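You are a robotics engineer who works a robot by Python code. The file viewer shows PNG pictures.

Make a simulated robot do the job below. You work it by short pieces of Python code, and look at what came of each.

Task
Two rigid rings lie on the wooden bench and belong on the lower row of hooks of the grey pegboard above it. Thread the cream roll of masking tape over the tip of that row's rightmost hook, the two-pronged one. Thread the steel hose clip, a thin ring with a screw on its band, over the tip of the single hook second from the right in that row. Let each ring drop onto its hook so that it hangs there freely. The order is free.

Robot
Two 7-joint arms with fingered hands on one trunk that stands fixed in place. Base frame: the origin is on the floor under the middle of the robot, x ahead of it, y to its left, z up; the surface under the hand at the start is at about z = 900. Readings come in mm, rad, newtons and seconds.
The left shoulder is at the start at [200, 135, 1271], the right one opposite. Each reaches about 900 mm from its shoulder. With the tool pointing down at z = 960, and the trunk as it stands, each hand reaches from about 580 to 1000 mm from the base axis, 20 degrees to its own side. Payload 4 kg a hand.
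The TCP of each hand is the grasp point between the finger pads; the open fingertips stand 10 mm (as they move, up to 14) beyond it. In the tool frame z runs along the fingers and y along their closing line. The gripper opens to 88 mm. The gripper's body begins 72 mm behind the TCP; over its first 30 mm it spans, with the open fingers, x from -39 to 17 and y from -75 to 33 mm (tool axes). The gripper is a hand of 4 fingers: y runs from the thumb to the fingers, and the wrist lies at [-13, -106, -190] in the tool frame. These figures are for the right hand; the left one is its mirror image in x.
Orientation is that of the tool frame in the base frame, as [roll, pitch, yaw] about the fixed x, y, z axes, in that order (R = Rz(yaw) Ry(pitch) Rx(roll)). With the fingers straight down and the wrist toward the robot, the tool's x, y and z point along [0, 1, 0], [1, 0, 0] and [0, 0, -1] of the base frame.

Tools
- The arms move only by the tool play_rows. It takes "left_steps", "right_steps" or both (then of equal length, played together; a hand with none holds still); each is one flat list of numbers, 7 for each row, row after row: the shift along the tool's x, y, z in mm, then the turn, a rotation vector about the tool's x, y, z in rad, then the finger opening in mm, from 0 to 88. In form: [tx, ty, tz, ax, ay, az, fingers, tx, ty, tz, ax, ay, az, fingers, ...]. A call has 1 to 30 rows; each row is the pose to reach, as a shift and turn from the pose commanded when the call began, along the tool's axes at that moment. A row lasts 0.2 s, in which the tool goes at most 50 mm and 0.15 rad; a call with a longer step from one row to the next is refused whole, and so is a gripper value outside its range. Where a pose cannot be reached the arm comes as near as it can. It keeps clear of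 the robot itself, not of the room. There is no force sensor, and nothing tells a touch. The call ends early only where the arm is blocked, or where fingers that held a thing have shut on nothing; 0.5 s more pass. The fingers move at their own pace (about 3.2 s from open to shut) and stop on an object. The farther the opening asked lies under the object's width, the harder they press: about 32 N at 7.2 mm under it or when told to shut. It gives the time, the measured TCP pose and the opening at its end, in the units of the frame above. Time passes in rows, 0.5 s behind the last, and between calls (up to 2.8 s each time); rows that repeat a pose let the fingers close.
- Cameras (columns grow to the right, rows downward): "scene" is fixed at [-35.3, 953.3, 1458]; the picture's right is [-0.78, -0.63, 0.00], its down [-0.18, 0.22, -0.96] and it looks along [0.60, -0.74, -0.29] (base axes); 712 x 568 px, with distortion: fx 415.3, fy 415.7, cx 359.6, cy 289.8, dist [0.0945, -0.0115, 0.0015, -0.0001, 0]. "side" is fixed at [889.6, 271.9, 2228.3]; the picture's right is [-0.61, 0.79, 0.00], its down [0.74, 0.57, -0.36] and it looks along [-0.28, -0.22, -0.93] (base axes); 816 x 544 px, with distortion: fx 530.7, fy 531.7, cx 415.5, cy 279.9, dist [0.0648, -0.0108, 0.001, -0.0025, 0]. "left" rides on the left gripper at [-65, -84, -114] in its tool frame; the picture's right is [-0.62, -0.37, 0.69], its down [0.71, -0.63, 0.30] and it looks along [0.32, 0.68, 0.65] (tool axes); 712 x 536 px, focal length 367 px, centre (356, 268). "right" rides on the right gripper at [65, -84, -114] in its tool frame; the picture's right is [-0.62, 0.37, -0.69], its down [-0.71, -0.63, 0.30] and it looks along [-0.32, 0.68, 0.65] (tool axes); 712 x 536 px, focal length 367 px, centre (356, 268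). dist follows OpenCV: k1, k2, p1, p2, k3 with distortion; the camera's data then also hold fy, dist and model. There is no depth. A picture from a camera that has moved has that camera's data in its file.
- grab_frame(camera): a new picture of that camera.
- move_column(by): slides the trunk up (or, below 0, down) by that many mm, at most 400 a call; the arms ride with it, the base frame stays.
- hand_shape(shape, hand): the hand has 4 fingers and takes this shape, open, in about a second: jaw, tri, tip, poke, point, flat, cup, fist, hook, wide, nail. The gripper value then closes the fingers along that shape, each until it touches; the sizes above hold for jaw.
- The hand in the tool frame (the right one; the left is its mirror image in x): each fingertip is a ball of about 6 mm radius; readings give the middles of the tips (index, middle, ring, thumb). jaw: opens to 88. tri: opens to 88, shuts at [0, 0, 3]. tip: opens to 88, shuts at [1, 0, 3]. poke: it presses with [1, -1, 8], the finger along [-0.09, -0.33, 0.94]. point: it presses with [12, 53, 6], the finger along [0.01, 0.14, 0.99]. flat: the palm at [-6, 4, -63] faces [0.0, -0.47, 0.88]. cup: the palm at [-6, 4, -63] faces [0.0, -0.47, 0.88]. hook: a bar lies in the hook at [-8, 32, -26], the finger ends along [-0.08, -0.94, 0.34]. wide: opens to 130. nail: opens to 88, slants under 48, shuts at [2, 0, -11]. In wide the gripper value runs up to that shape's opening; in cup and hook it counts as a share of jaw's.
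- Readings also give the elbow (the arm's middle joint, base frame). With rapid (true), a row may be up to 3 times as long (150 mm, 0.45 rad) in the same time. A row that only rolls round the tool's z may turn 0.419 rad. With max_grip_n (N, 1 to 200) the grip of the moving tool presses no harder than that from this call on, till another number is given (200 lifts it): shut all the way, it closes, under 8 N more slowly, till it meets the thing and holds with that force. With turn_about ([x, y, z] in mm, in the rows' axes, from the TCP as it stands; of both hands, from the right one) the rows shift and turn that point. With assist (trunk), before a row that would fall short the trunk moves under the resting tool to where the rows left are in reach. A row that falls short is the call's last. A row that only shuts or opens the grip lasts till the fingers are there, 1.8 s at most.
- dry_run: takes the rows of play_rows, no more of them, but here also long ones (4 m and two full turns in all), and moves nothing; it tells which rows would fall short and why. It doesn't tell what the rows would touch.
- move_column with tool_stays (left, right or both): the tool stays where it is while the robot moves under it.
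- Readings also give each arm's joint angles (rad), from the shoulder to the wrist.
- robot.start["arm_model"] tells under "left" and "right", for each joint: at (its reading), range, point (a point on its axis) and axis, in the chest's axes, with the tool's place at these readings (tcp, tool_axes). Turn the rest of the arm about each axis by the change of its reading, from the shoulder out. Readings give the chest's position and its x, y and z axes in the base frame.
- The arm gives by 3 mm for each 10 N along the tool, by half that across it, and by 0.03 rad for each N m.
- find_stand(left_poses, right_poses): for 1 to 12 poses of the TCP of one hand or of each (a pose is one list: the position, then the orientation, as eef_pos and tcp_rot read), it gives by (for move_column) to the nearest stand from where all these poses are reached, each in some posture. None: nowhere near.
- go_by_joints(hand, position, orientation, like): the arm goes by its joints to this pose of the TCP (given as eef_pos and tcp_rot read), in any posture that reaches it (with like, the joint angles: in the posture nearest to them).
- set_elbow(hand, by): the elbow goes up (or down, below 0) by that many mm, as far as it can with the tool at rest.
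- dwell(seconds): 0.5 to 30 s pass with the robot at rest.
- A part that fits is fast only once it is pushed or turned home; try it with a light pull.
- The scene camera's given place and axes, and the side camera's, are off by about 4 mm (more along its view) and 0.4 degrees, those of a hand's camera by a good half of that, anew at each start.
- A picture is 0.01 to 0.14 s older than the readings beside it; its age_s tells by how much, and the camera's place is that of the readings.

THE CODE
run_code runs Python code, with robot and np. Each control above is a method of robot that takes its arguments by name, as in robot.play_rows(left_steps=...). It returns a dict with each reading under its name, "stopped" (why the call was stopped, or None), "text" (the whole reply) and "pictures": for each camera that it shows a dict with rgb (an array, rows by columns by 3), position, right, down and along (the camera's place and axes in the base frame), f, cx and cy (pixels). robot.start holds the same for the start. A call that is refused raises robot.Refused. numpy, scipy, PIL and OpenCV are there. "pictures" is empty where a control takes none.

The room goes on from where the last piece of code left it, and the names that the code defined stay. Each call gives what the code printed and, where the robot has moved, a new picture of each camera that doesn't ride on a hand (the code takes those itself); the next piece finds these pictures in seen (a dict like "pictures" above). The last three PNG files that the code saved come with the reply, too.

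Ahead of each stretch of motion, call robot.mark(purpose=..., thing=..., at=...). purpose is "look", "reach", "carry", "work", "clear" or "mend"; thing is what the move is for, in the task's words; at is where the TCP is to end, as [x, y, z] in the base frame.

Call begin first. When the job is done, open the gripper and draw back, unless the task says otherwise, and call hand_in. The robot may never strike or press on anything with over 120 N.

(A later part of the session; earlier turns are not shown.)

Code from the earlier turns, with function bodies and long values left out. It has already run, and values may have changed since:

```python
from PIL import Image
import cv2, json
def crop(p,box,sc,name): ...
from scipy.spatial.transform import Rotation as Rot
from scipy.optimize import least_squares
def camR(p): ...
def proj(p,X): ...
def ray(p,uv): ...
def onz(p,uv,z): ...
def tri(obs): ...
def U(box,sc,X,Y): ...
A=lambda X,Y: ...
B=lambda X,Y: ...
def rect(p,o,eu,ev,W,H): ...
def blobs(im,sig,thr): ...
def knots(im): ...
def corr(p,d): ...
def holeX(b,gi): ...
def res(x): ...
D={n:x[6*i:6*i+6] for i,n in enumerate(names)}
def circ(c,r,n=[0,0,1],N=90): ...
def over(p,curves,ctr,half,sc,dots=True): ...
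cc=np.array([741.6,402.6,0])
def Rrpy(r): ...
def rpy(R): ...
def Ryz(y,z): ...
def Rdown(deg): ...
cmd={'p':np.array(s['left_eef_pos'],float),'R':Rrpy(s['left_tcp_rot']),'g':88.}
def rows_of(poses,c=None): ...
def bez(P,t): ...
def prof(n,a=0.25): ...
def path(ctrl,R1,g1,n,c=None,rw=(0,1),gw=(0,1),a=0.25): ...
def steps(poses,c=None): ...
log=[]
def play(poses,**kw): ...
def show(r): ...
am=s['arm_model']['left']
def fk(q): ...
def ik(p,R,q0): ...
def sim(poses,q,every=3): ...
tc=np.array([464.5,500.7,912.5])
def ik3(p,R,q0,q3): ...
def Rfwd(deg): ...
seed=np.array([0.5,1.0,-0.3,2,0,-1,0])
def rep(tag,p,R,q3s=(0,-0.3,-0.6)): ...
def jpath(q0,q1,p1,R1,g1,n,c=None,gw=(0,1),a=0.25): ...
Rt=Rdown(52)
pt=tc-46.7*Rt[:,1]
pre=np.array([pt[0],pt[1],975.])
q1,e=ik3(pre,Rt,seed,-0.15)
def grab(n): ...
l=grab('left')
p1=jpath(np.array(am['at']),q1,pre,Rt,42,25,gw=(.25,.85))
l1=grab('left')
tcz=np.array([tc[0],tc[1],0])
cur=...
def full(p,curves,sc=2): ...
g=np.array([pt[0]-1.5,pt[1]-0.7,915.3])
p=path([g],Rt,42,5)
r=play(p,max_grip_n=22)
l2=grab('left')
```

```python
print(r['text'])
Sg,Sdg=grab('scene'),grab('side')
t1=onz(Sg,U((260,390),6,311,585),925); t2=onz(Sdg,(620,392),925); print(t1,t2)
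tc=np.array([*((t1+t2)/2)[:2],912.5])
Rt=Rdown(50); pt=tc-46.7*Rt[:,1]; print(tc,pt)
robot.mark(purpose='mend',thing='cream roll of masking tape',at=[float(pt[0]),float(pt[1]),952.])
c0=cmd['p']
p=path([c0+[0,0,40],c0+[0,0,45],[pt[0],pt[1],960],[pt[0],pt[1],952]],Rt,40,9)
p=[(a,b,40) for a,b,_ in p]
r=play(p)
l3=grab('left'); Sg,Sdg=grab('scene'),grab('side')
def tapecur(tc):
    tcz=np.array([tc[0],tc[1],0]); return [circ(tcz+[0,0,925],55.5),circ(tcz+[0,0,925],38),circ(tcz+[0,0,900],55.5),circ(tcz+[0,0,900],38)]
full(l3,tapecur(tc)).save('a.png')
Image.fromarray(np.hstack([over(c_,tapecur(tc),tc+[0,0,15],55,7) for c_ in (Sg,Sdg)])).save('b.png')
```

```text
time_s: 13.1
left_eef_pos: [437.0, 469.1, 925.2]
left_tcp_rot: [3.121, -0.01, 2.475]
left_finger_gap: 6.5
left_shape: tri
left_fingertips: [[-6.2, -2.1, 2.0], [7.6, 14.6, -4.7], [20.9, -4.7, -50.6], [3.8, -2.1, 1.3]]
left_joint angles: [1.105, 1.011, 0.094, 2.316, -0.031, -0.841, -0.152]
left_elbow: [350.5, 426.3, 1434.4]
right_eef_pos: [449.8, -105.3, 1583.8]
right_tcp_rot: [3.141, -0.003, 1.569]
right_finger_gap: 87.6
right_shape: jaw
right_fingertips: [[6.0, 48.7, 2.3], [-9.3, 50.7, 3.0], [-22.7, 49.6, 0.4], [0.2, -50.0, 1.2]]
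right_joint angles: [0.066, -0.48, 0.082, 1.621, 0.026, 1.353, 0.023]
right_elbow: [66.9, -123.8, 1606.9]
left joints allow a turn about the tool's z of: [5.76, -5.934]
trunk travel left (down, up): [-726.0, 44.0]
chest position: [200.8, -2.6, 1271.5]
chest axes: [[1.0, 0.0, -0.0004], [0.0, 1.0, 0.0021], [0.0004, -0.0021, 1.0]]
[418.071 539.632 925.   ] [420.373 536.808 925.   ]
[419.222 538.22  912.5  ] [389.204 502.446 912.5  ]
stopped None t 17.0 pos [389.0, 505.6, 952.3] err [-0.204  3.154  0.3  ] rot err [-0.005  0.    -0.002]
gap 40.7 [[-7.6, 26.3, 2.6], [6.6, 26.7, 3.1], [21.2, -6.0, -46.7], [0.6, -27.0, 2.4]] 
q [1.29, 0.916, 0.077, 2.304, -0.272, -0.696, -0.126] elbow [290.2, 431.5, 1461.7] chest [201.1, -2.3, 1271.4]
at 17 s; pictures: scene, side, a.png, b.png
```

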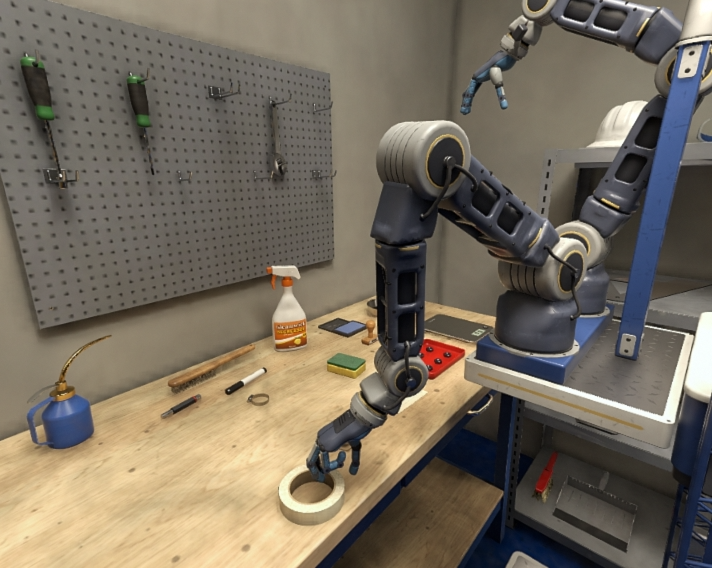

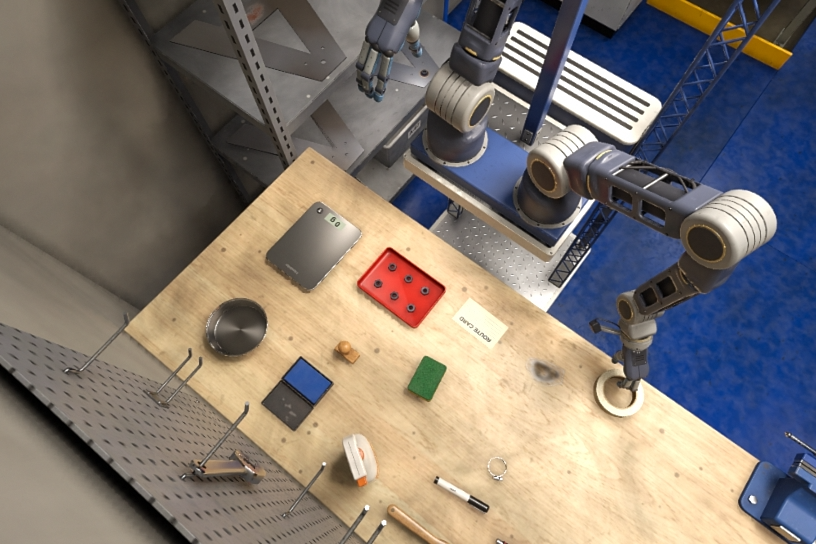

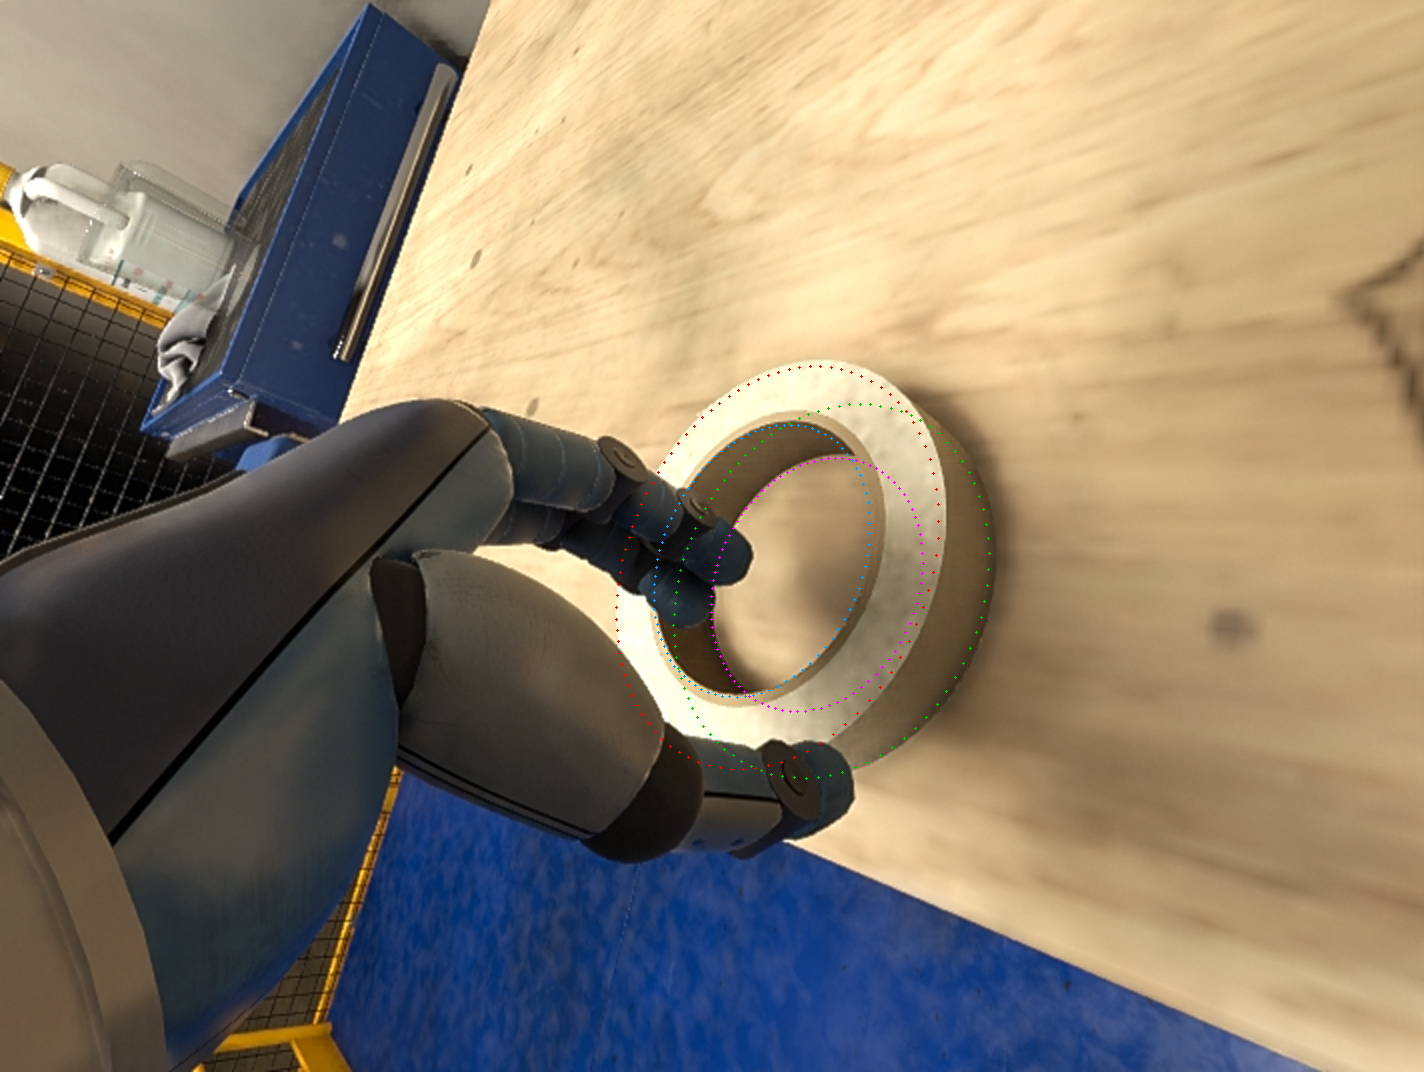

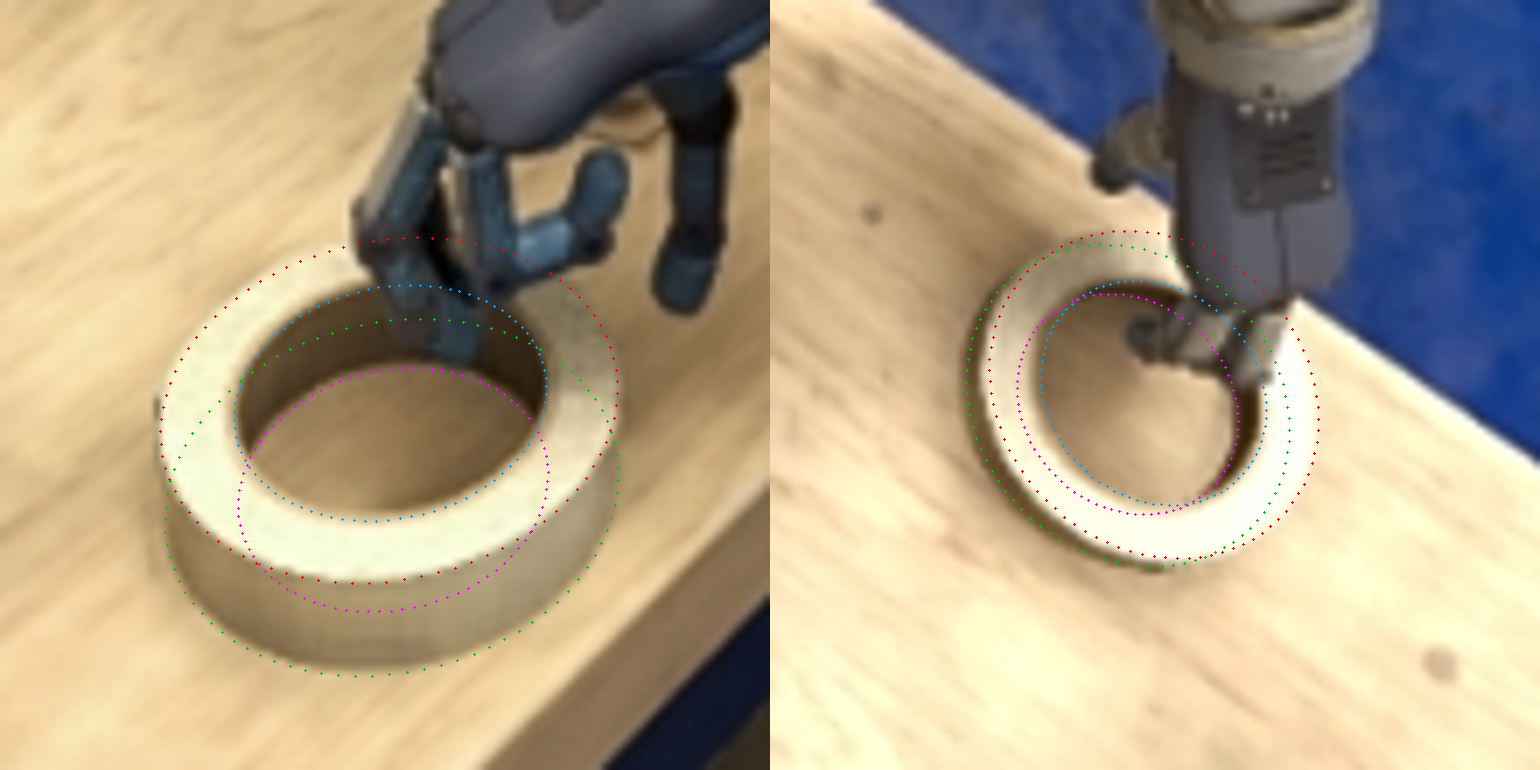

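```python
tc=np.array([421.0,537.6,912.5]); pt=tc-46.7*Rt[:,1]
g=np.array([pt[0]+0.2,pt[1]-3.0,912.0])
robot.mark(purpose='reach',thing='cream roll of masking tape',at=[float(pt[0]),float(pt[1]),912.])
p=path([g],Rt,30,5)
r=play(p,max_grip_n=7)
l4=grab('left'); Sg=grab('scene')
if np.linalg.norm(np.array(r['left_eef_pos'])-[pt[0],pt[1],912])<3:
    r=play([(g,Rt,16)])
l5=grab('left'); Sg2=grab('scene')
Image.fromarray(np.hstack([over(c_,tapecur(tc),tc+[0,0,0],130,3) for c_ in (l4,l5)])).save('a.png')
Image.fromarray(np.hstack([over(c_,tapecur(tc),tc+[0,0,15],55,7) for c_ in (Sg,Sg2)])).save('b.png')
```

```text
stopped None t 18.5 pos [390.1, 501.2, 909.6] err [-1.082  2.374 -2.4  ] rot err [-0.005  0.    -0.002]
gap 30.0 [[-6.7, 19.8, 2.4], [6.5, 19.6, 2.9], [21.2, -6.0, -46.7], [0.2, -20.4, 2.0]] 
q [1.269, 1.044, 0.061, 2.255, -0.253, -0.775, -0.145] elbow [301.9, 449.5, 1424.4] chest [201.1, -2.3, 1271.4]
stopped None t 19.8 pos [390.1, 501.3, 909.7] err [-1.082  2.474 -2.3  ] rot err [-0.005  0.    -0.002]
gap 18.8 [[-6.3, 12.9, 3.1], [7.9, 11.7, 1.8], [21.0, -5.9, -48.7], [0.1, -12.9, 0.6]] 
q [1.269, 1.044, 0.061, 2.255, -0.253, -0.775, -0.145] elbow [301.9, 449.5, 1424.4] chest [201.1, -2.3, 1271.3]
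at 20 s; pictures: scene, side, a.png, b.png
```

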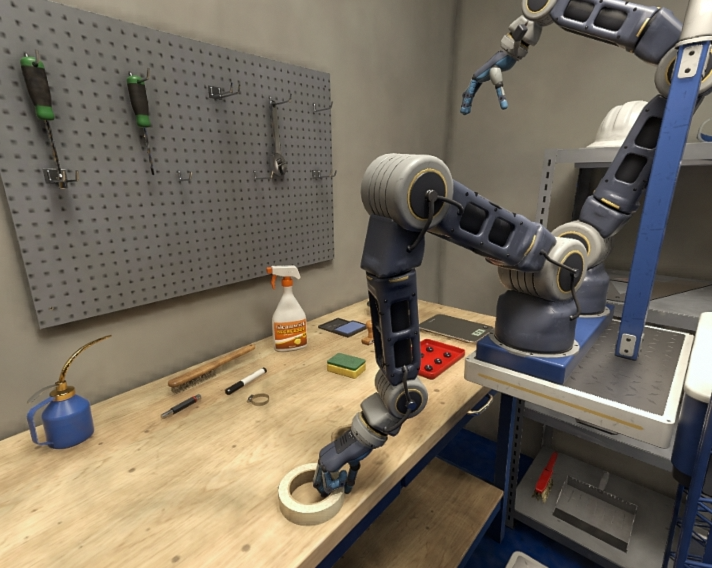

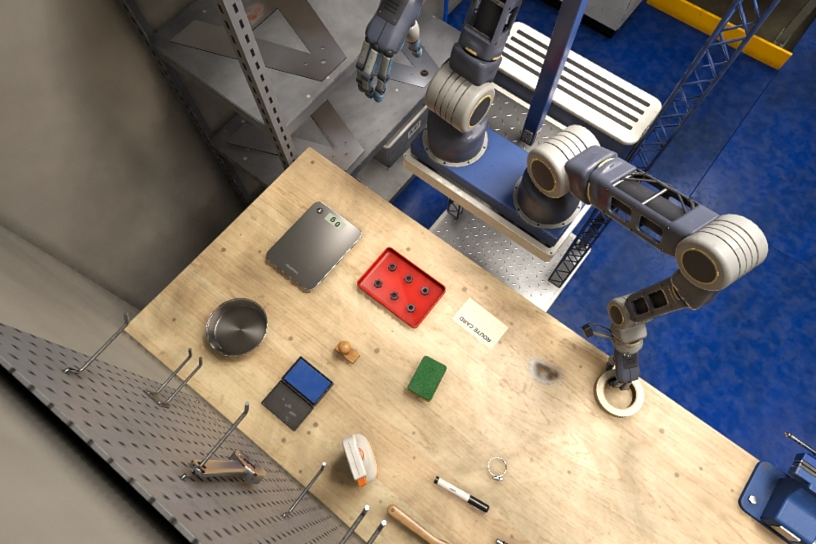

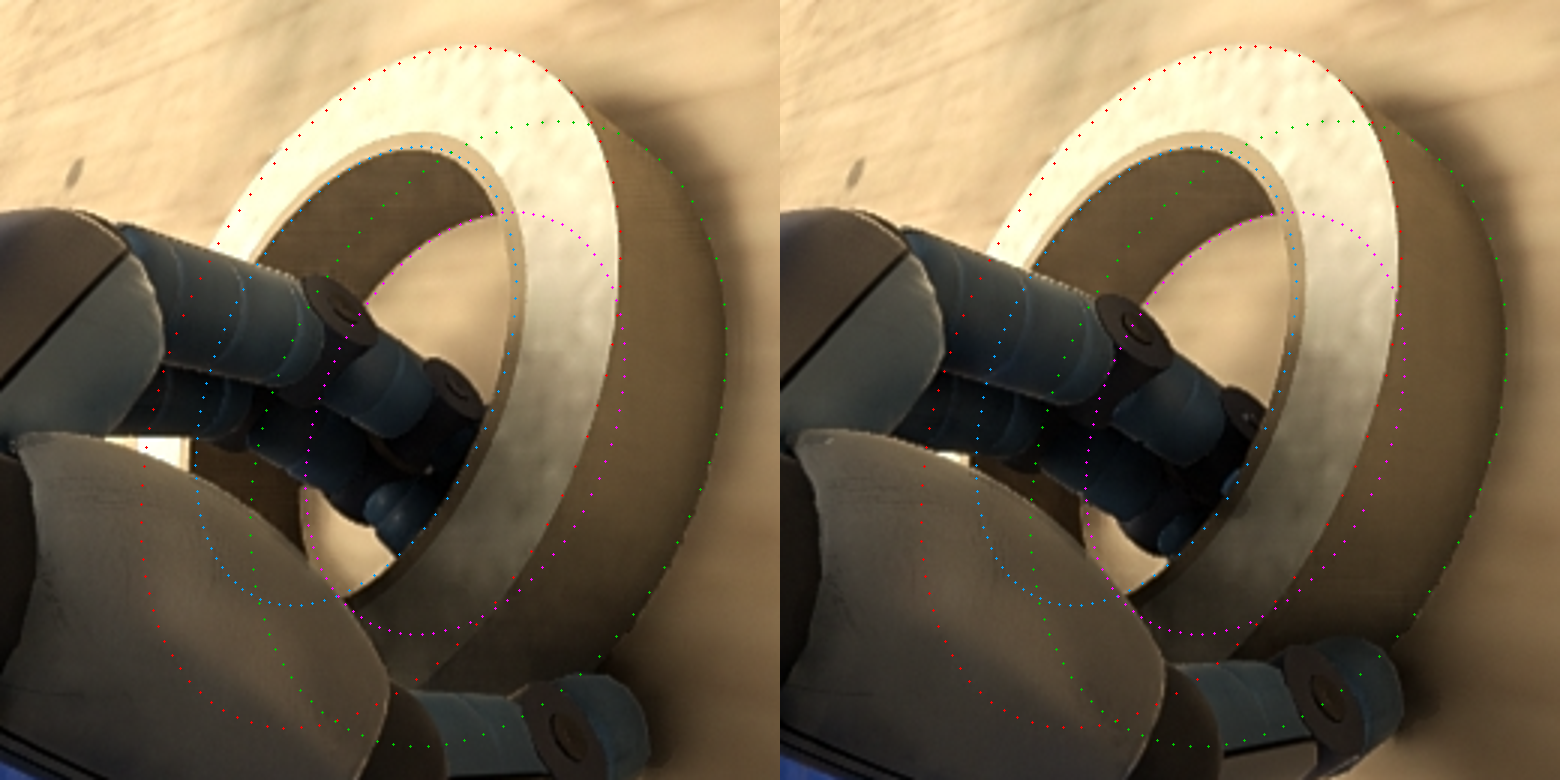

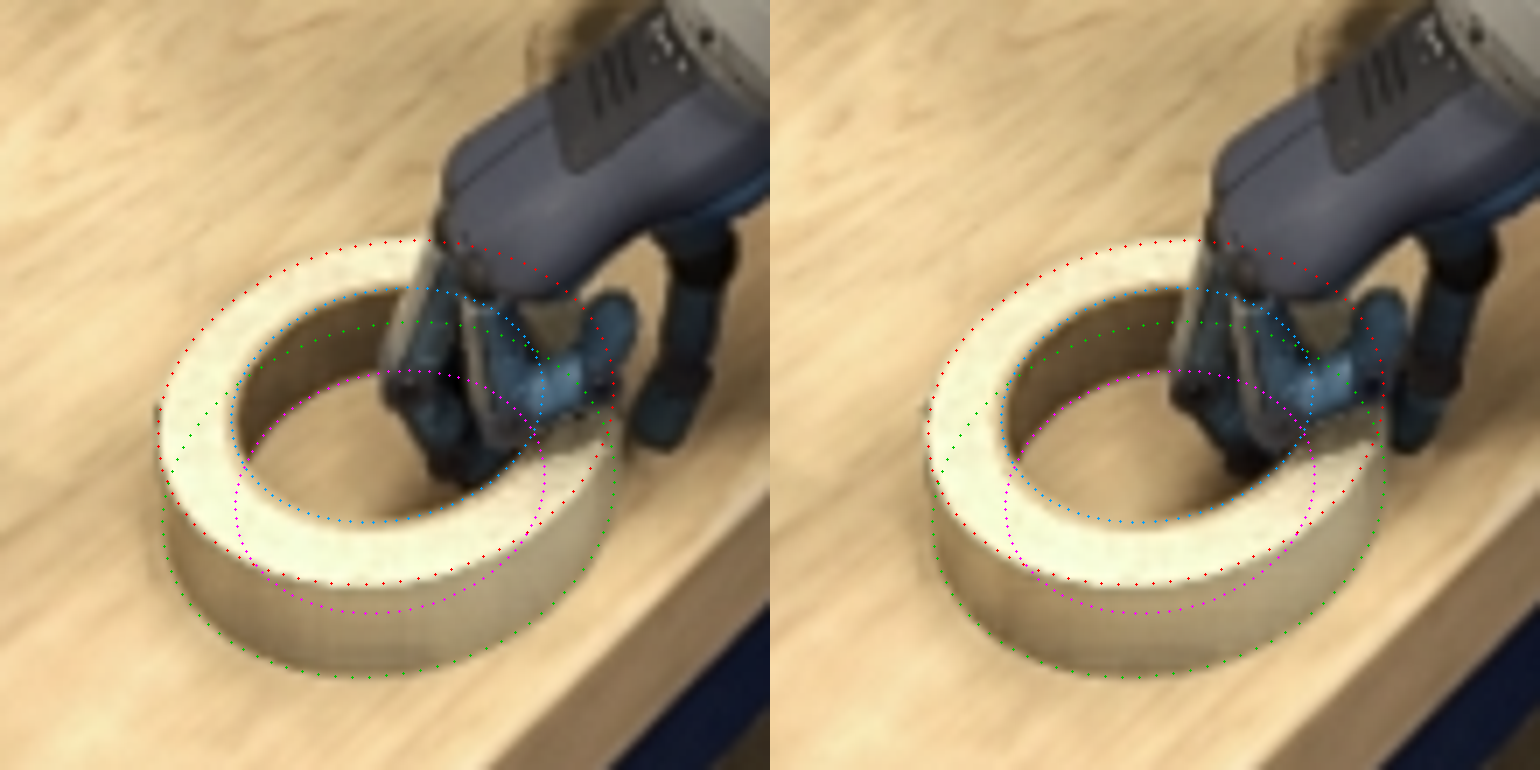

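```python
r=robot.grab_frame(camera='left'); print(r['text'])
l6=corr(r['pictures']['left'],D['left'])
def tipsW(r): return np.array(r['left_eef_pos'])+np.array(r['left_fingertips'])@Rrpy(r['left_tcp_rot']).T
rr=r if 'left_fingertips' in r else log[-1]
def balls(c_,r): return [np.vstack([circ(t,6,t-c_['position'],24) for t in tipsW(r)])]
Sg=grab('scene')
Image.fromarray(np.hstack([over(l6,tapecur(tc)+balls(l6,rr),pt,96,4),over(Sg,tapecur(tc)+balls(Sg,rr),pt,32,12)])).save('a.png')
```

```text
taken
at 20 s; pictures: a.png
```

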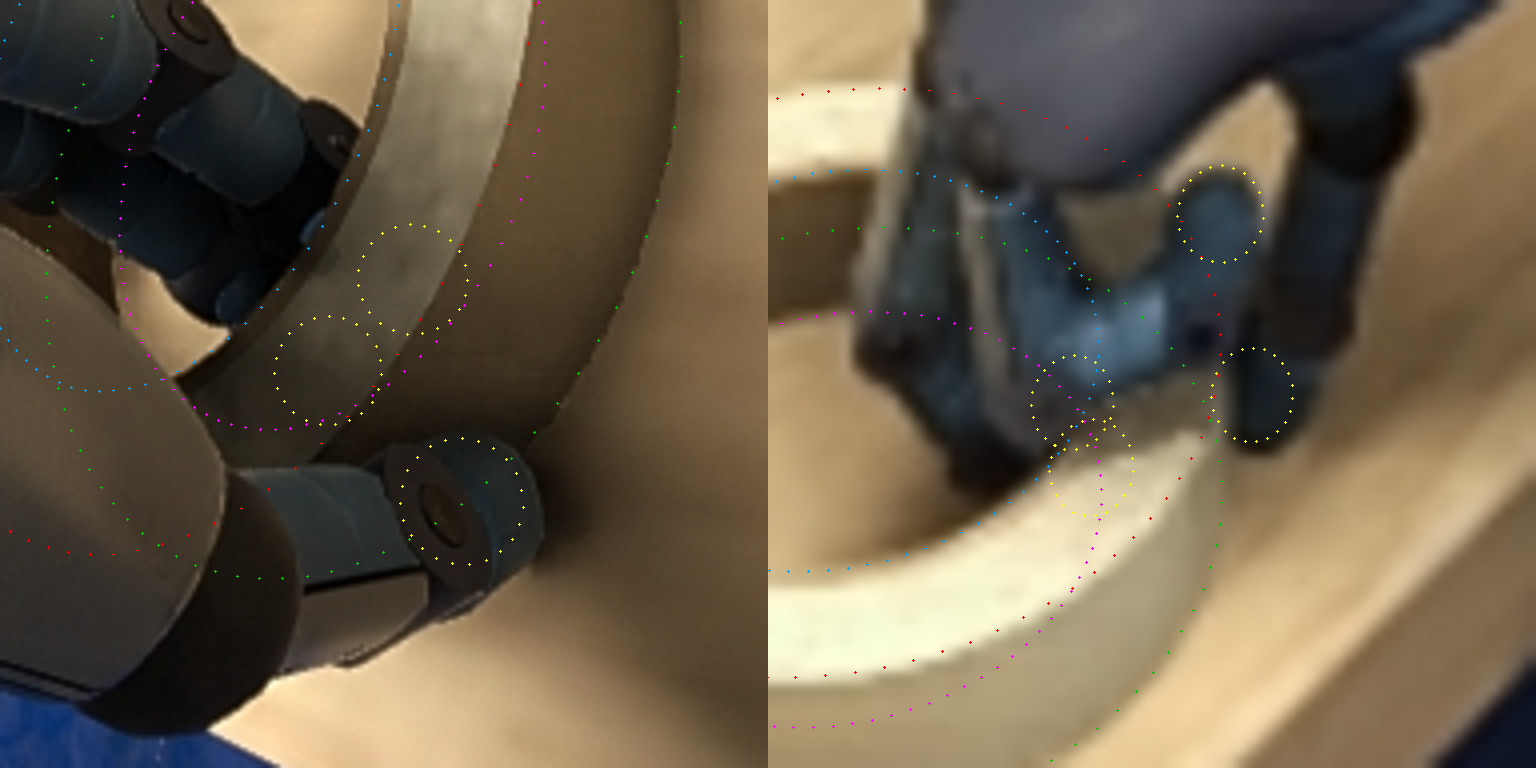

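```python
r=play([(g,Rt,12.5)],max_grip_n=7)
l7=grab('left'); Sg=grab('scene')
Image.fromarray(np.hstack([over(l7,tapecur(tc)+balls(l7,r),pt+20*Rt[:,1],128,3),over(Sg,tapecur(tc)+balls(Sg,r),pt,32,12)])).save('a.png')
```

```text
stopped None t 20.3 pos [390.2, 501.3, 909.7] err [-0.982  2.474 -2.3  ] rot err [-0.005  0.    -0.001]
gap 18.1 [[-7.4, 11.4, 3.4], [7.8, 11.4, 2.0], [21.0, -6.0, -52.5], [0.3, -12.5, 2.0]] 
q [1.269, 1.044, 0.061, 2.255, -0.253, -0.775, -0.145] elbow [299.6, 448.8, 1419.4] chest [201.1, -2.3, 1271.4]
at 20 s; pictures: scene, side, a.png
```

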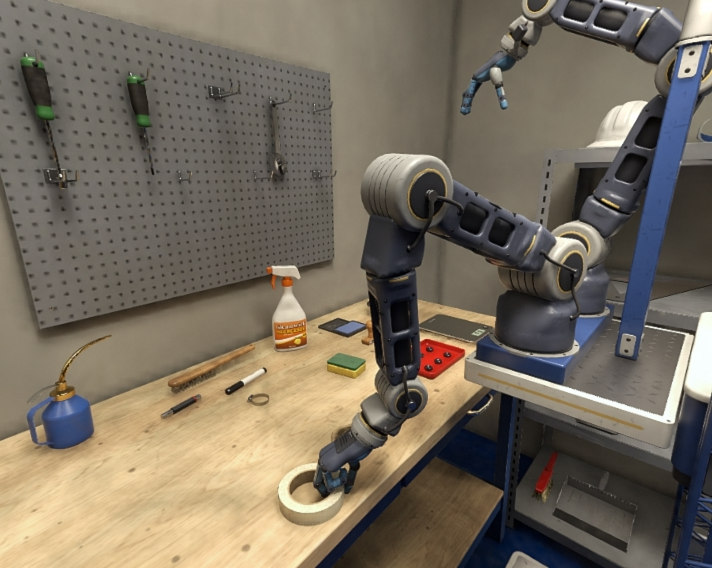

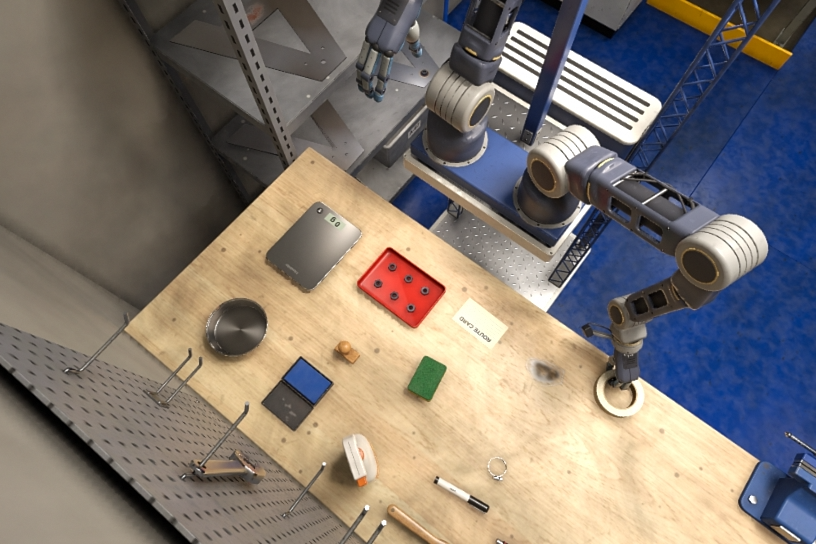

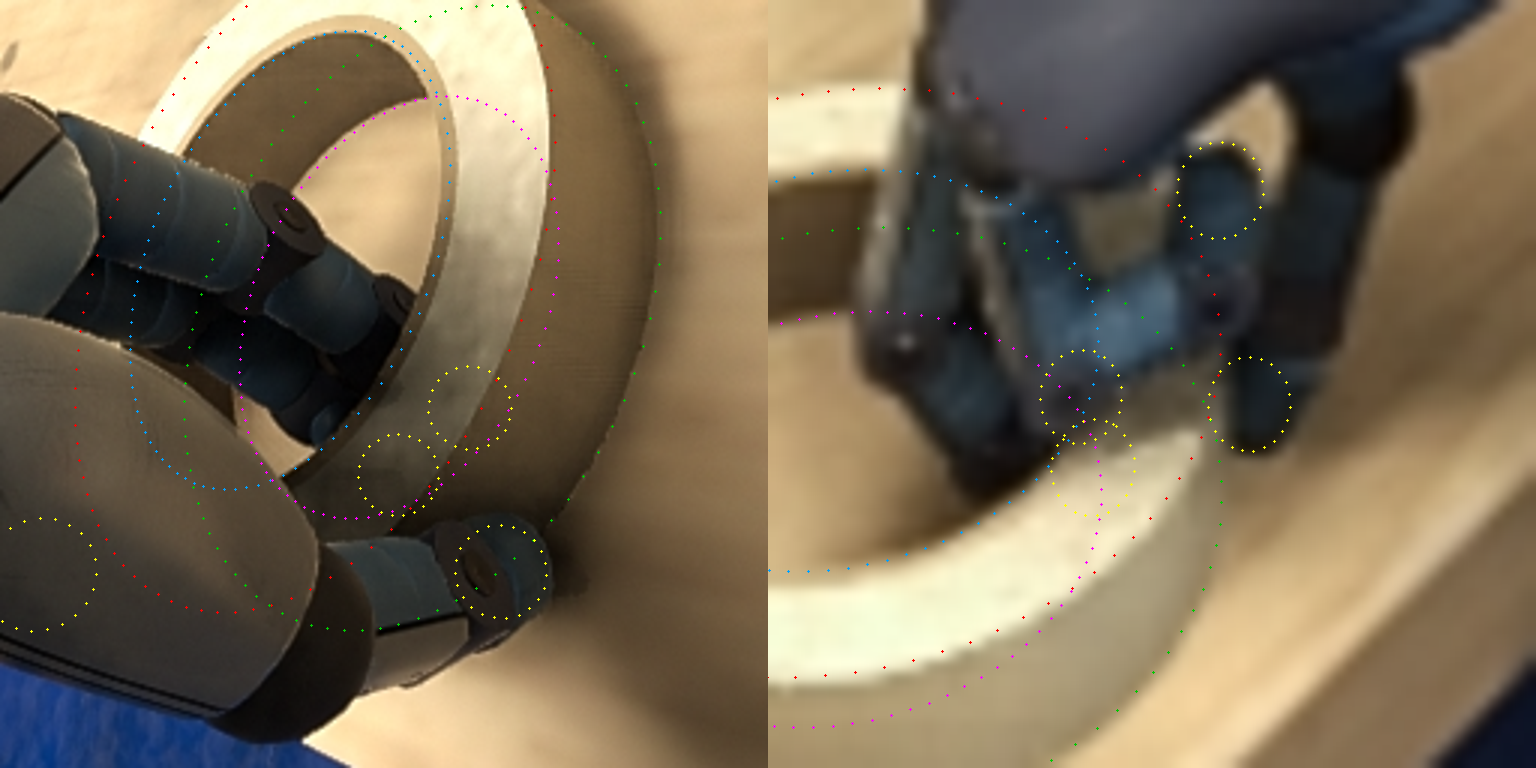

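```python
robot.mark(purpose='carry',thing='cream roll of masking tape',at=[990.,-76.,1348.])
r0=log[-1]; R_=Rrpy(r0['left_tcp_rot']); tT=R_.T@(tc-np.array(r0['left_eef_pos'])); nT=R_.T@[0,0,-1.]; print(tT,nT)
r=play(path([g+[0,0,20],g+[12,0,35]],Rt,12.5,5))
def tapeW(r,tT,nT):
    R=Rrpy(r['left_tcp_rot']); c=np.array(r['left_eef_pos'])+R@tT; n=R@nT
    return [circ(c-12.5*n,55.5,n),circ(c-12.5*n,38,n),circ(c+12.5*n,55.5,n),circ(c+12.5*n,38,n)],c
l7=grab('left'); Sg=grab('scene'); cv_,c_=tapeW(r,tT,nT)
Image.fromarray(np.hstack([over(l7,cv_,c_,128,3),over(Sg,cv_,c_,55,7)[:768]])).save('a.png')
```

```text
[-0.2   47.595 -2.97 ] [0.003 0.004 1.   ]
stopped None t 21.6 pos [403.5, 500.9, 945.7] err [ 0.318  2.074 -1.3  ] rot err [-0.005  0.001 -0.001]
gap 17.8 [[-7.0, 12.9, 3.1], [7.4, 11.9, 3.1], [20.8, -4.3, -55.5], [0.1, -12.8, 1.2]] 
q [1.243, 0.934, 0.075, 2.293, -0.227, -0.705, -0.124] elbow [303.1, 429.0, 1457.0] chest [201.1, -2.3, 1271.4]
at 22 s; pictures: scene, side, a.png
```

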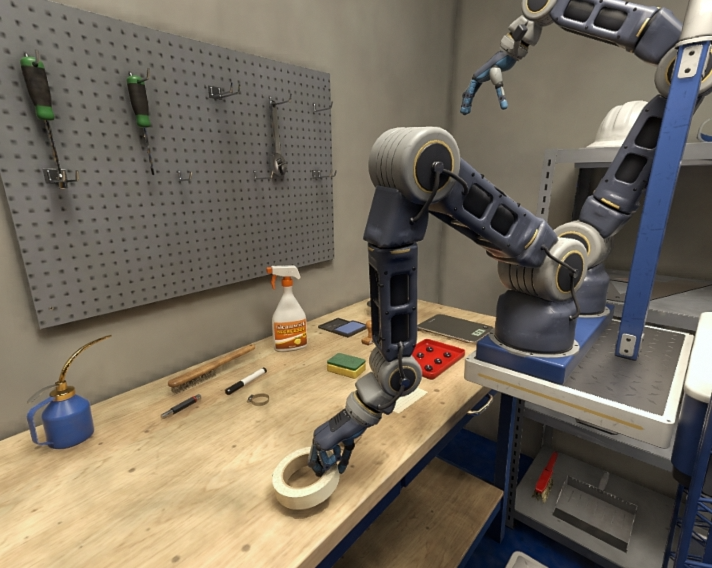

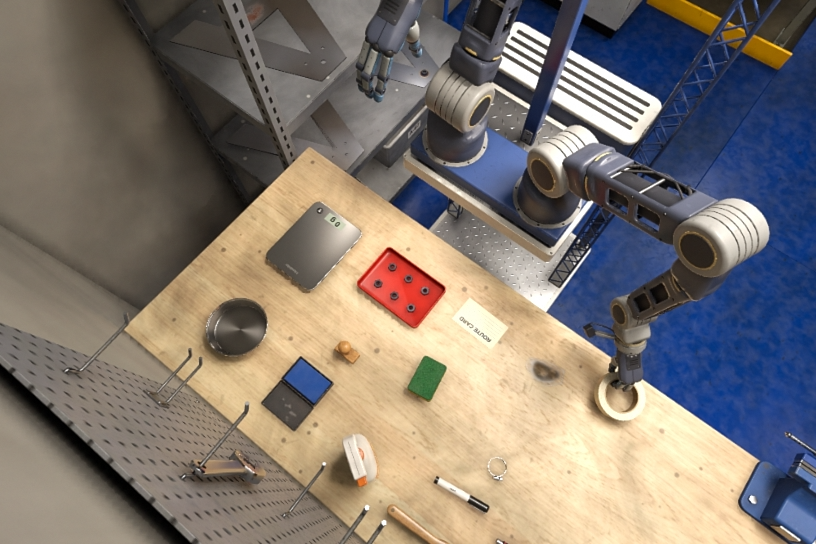

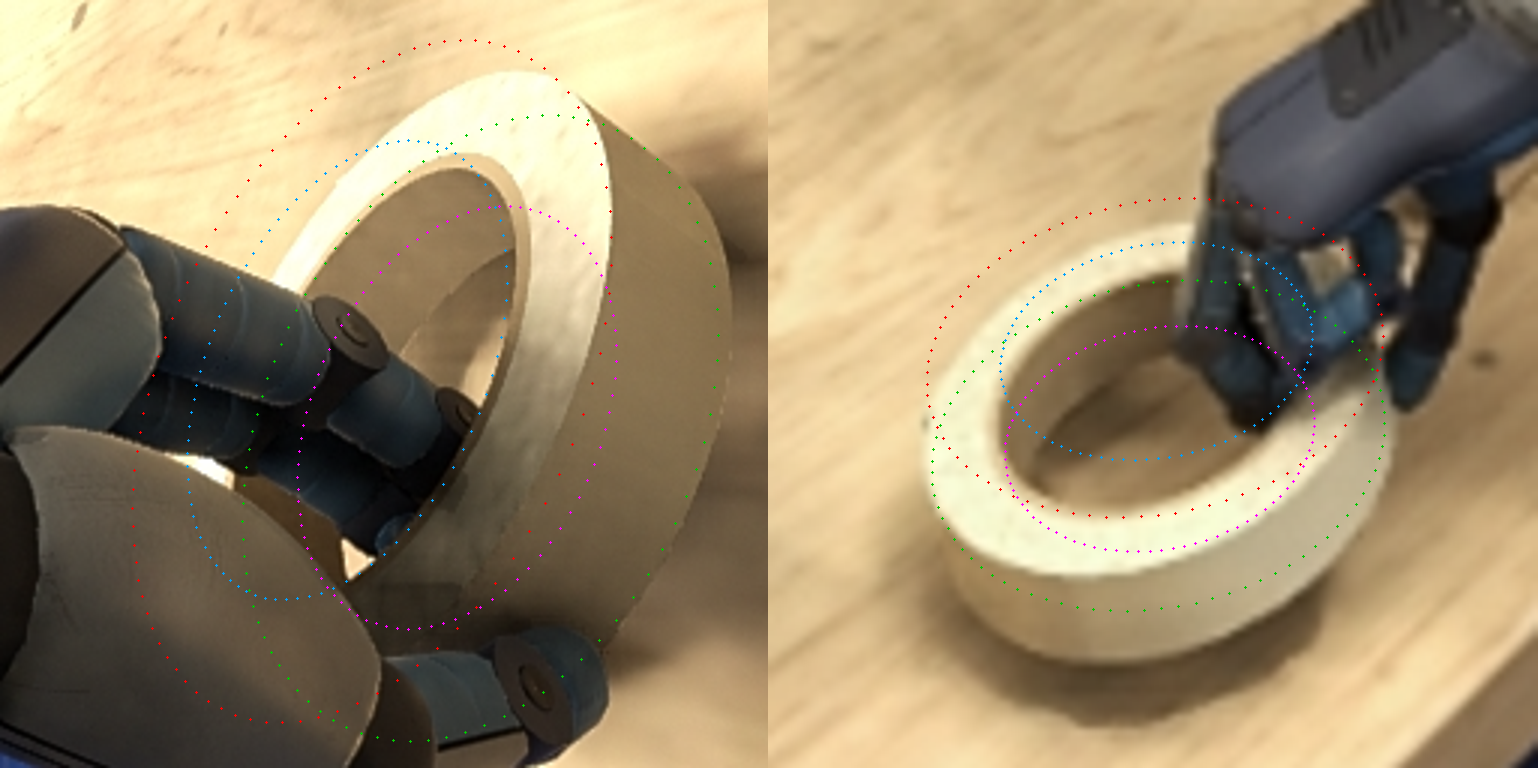

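```python
def orig(p,ctr,half): c=proj(p,ctr)[0]; return np.array([int(c[0]-half),int(c[1]-half)])
def dcurve(uv,pts):
    a=uv[:-1]; b=uv[1:]; ab=b-a; out=[]
    for q in pts:
        t=np.clip(((q-a)*ab).sum(1)/((ab*ab).sum(1)+1e-12),0,1); d=a+t[:,None]*ab-q; n=np.linalg.norm(d,axis=1); i=n.argmin()
        out.append(n[i]*np.sign(ab[i,0]*d[i,1]-ab[i,1]*d[i,0]))
    return np.array(out)
def fitring(obs,c0,n0):
    def unp(x): return x[:3],Rot.from_rotvec(x[3:]).apply(n0)
    def f(x):
        c,n=unp(x); return np.concatenate([dcurve(proj(p,circ(c+h*n,rad,n,120)),pts) for p,h,rad,pts in obs]+[x[3:]*0.5])
    r=least_squares(f,np.r_[c0,0,0,0],x_scale=[1,1,1,.01,.01,.01]); c,n=unp(r.x); print('rms',r.fun.std()); return c,n
o1=orig(l7,c_,128); o2=orig(Sg,c_,55)
h=lambda L:o1+np.array(L)/3; k=lambda L:o2+(np.array(L)-[768,0])/7
obs=[(l7,-12.5,55.5,h([(515,71),(450,92),(400,128),(350,175),(300,240),(590,110),(610,180),(608,280),(590,370),(560,450)])),
(l7,-12.5,38,h([(462,169),(400,200),(340,262),(505,195),(517,260),(510,340),(485,415),(445,490)])),
(l7,12.5,55.5,h([(715,220),(732,310),(722,410),(690,500),(650,590)])),
(Sg,-12.5,55.5,k([(1090,575),(1000,560),(940,515),(922,450),(960,350),(1050,268),(1150,226),(1200,557),(1300,490)])),
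(Sg,12.5,55.5,k([(1120,661),(1020,640),(1230,635),(1330,565),(1385,470)]))]
c,n=fitring(obs,c_,np.array([0,0,-1.])); print(c,n,np.degrees(np.arccos(-n[2])),'lowest',circ(c+12.5*n,55.5,n)[:,2].min())
R_=Rrpy(r['left_tcp_rot']); tT=R_.T@(c-r['left_eef_pos']); nT=R_.T@n; print(tT,nT)
for t in np.array(r['left_fingertips']): d=t-tT; print('axial',d@nT,'radial',np.linalg.norm(d-nT*(d@nT)))
l8=grab('left'); Sg8=grab('scene'); cv_,c_=tapeW(r,tT,nT)
Image.fromarray(np.hstack([over(l8,cv_,c_,128,3),over(Sg8,cv_,c_,55,7)[:768]])).save('a.png')
```

```text
rms 0.818883547324826
[434.536 537.566 938.53 ] [-0.065 -0.151 -0.986] 9.456774439701713 lowest 917.0854703319086
[-0.115 48.07   6.95 ] [-0.045 -0.153  0.987]
axial 1.878095477678541 radial 35.99498970839786
axial 1.3884059108120324 radial 37.11656737743415
axial -54.58855994549476 radial 64.03212357509129
axial 3.6107961719025883 radial 61.0347367420983
at 22 s; pictures: a.png
```

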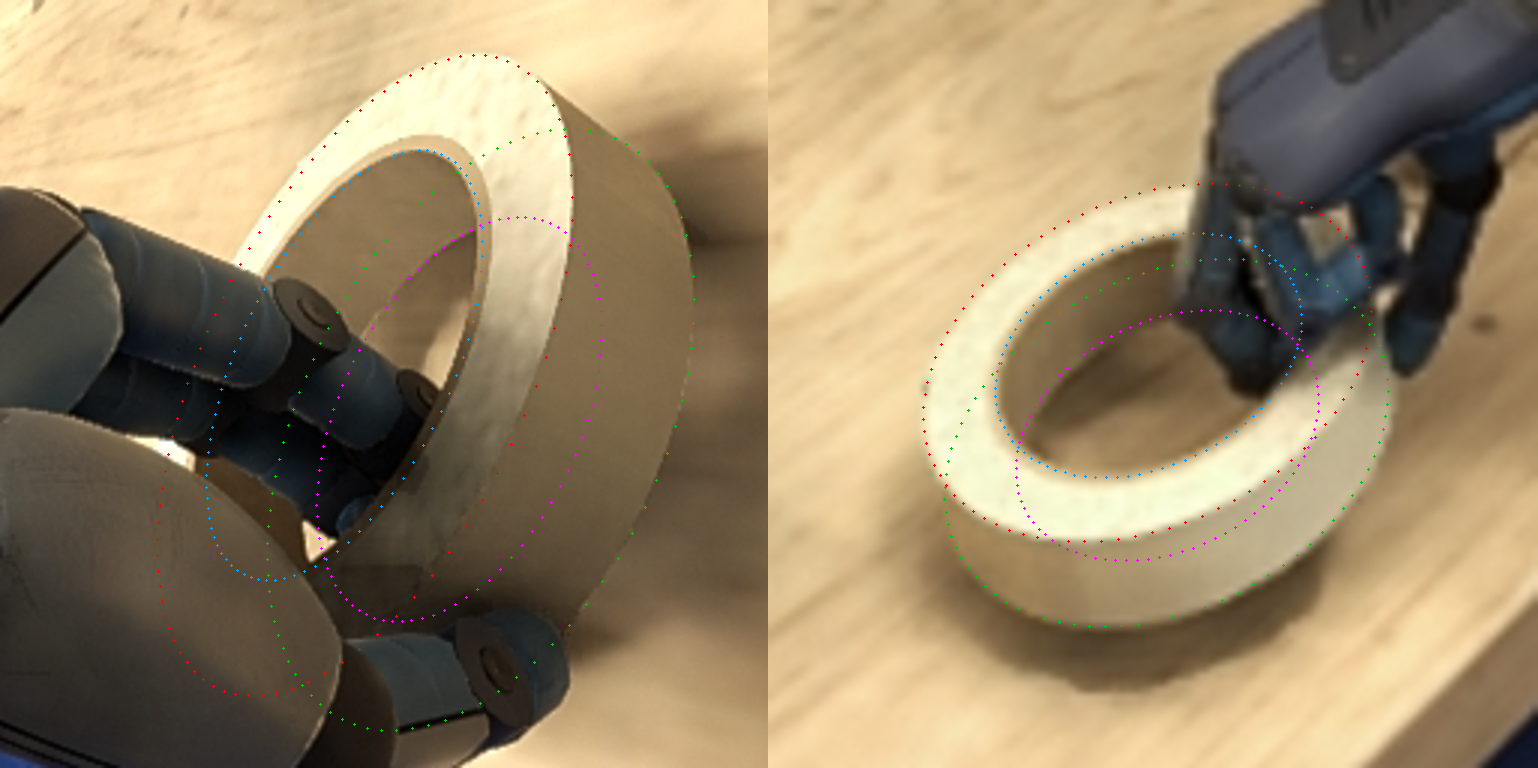

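```python
Rh=Rfwd(-15)@Rot.from_rotvec([-0.10,0,0]).as_matrix(); print('ring normal',Rh@nT)
ph=np.array([893,-99,1432.])-Rh@tT
q0=np.array(r['left_joint angles']); q1,e=ik3(ph,Rh,seed,0.05); print(ph,q1,e,fk(q1)[2][3])
p2=jpath(q0,q1,ph,Rh,12.5,30,a=0.2)
u=prof(30,0.2)
p2=[(p+np.array([-45,0,0])*np.sin(np.pi*w**1.6),R,g_) for (p,R,g_),w in zip(p2,u)]
print(steps(p2))
bott=np.array([[915,140,z] for z in range(900,1140,10)]); hk=np.array([[946,156,1440],[956,156,1422.]])
q=q0
for p,R,g_ in p2[1::2]:
    c=p+R@tT; rim=circ(c+12.5*R@nT,55.5,R@nT); q,e=ik3(p,R,q,0.05)
    print(p.round(),R[:,2].round(2),'bottle',round(np.linalg.norm(rim[:,None]-bott,axis=2).min()),'hook',round(np.linalg.norm(rim[:,None]-hk,axis=2).min()),q.round(2),fk(q)[2][3].round())
print(robot.dry_run(left_steps=rows_of(p2))['text'])
```

```text
ring normal [ 0.998 -0.029 -0.063]
[ 890.884  -86.33  1385.159] [-0.298  0.864  0.05   1.53   0.048 -1.542 -0.443] 3.1314201339008274e-12 [ 483.955   44.941 1477.369]
(np.float64(48.318221370634596), 0.09067294155338325)
[414. 502. 950.] [ 0.01  0.02 -1.  ] bottle 560 hook 760 [ 1.19  0.93  0.05  2.3  -0.22 -0.74 -0.11] [ 317.  422. 1459.]
[445. 510. 959.] [ 0.04  0.09 -1.  ] bottle 539 hook 736 [ 1.13  0.92  0.05  2.27 -0.21 -0.77 -0.12] [ 333.  414. 1459.]
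[498. 516. 976.] [ 0.1   0.18 -0.98] bottle 501 hook 692 [ 1.03  0.92  0.05  2.22 -0.2  -0.83 -0.15] [ 359.  399. 1461.]
[ 563.  510. 1002.] [ 0.2   0.28 -0.94] bottle 450 hook 630 [ 0.92  0.91  0.05  2.17 -0.18 -0.91 -0.18] [ 387.  378. 1464.]
[ 627.  491. 1031.] [ 0.32  0.35 -0.88] bottle 392 hook 559 [ 0.8   0.9   0.05  2.13 -0.17 -0.99 -0.21] [ 412.  353. 1467.]
[ 687.  457. 1065.] [ 0.44  0.39 -0.81] bottle 327 hook 480 [ 0.69  0.88  0.05  2.09 -0.16 -1.08 -0.24] [ 434.  324. 1471.]
[ 741.  410. 1103.] [ 0.57  0.4  -0.72] bottle 255 hook 394 [ 0.56  0.87  0.05  2.06 -0.13 -1.17 -0.26] [ 453.  292. 1477.]
[ 789.  351. 1143.] [ 0.69  0.38 -0.61] bottle 179 hook 303 [ 0.43  0.85  0.05  2.03 -0.11 -1.26 -0.29] [ 468.  256. 1482.]
[ 828.  281. 1185.] [ 0.8   0.34 -0.5 ] bottle 117 hook 210 [ 0.3   0.83  0.05  1.99 -0.07 -1.34 -0.32] [ 479.  217. 1487.]
[ 859.  204. 1229.] [ 0.89  0.27 -0.37] bottle 100 hook 123 [ 0.16  0.82  0.05  1.93 -0.04 -1.41 -0.35] [ 485.  178. 1491.]
[ 880.  122. 1274.] [ 0.95  0.19 -0.24] bottle 135 hook 71 [ 0.02  0.82  0.05  1.84 -0.   -1.46 -0.37] [ 487.  138. 1491.]
[ 893.   38. 1319.] [ 0.99  0.1  -0.1 ] bottle 204 hook 96 [-0.11  0.83  0.05  1.74  0.02 -1.5  -0.4 ] [ 487.   99. 1489.]
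[ 895.  -32. 1356.] [1.   0.03 0.01] bottle 273 hook 153 [-0.22  0.84  0.05  1.63  0.04 -1.53 -0.43] [ 486.   69. 1483.]
[ 892.  -73. 1378.] [ 1.   -0.01  0.07] bottle 315 hook 191 [-0.28  0.86  0.05  1.55  0.05 -1.54 -0.44] [ 485.   51. 1479.]
[ 891.  -86. 1385.] [ 1.   -0.03  0.1 ] bottle 329 hook 204 [-0.3   0.86  0.05  1.53  0.05 -1.54 -0.44] [ 484.   45. 1477.]
every row is in reach
left fingertips at the last pose, as now bent (base frame): [[892.0, -94.0, 1395.0], [892.0, -80.0, 1398.0], [836.0, -61.0, 1381.0], [892.0, -80.0, 1372.0]]
at 22 s; pictures: scene, side
```

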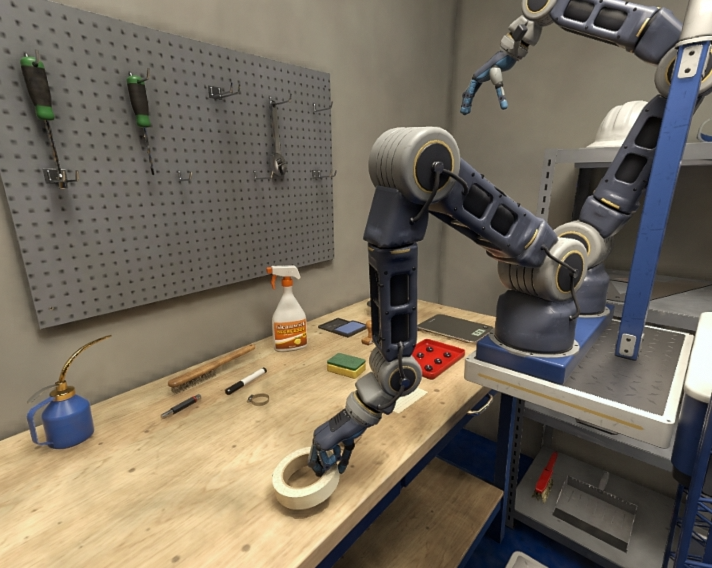

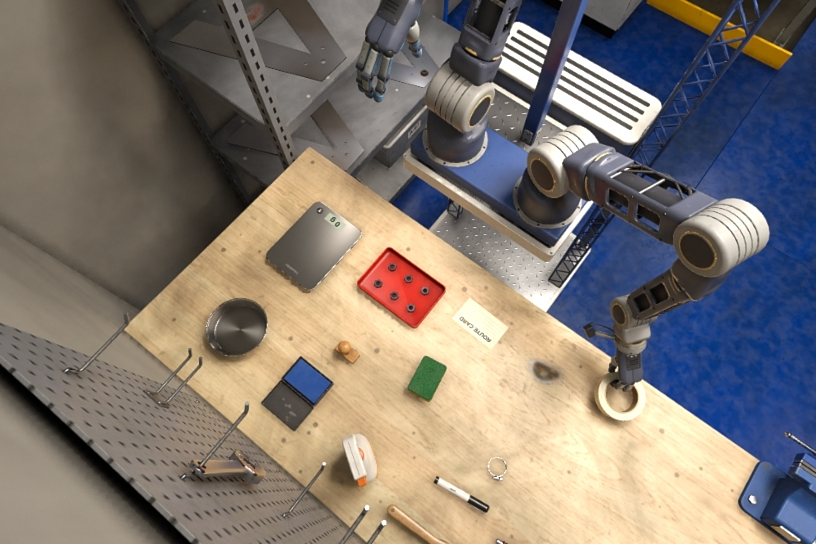

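```python
r=play(p2)
def poly(P,N=12): P=np.array(P,float); return np.vstack([np.linspace(a,b,N) for a,b in zip(P[:-1],P[1:])])
def hook(y): return poly([[946.5,y,1440.3],[956,y,1422],[1023.5,y,1418.7]])
l9=grab('left'); Sg=grab('scene'); Sdg=grab('side'); Rg=grab('right'); cv_,c_=tapeW(r,tT,nT); hh=[np.vstack([hook(-109.7),hook(-88)])]
full(l9,cv_+hh).save('a.png')
Image.fromarray(np.hstack([over(Sg,cv_+hh,c_,45,6),over(Sdg,cv_+hh,c_+[40,0,0],67,4)[:,:].repeat(1,0)[np.clip(np.arange(540),0,535)],over(Rg,cv_+hh,c_,90,3)])).save('b.png')
```

```text
stopped None t 28.8 pos [890.8, -83.2, 1385.4] err [-0.084  3.13   0.241] rot err [-0.001 -0.003  0.003]
gap 13.4 [[-7.5, 11.7, 2.9], [6.8, 11.3, 3.1], [20.8, -4.3, -55.5], [-0.3, -14.2, 3.6]] 
q [0.033, 0.939, 0.56, 1.545, -0.223, -1.527, -0.733] elbow [506.6, 127.2, 1457.4] chest [201.4, -2.8, 1271.5]
at 29 s; pictures: scene, side, a.png, b.png
```

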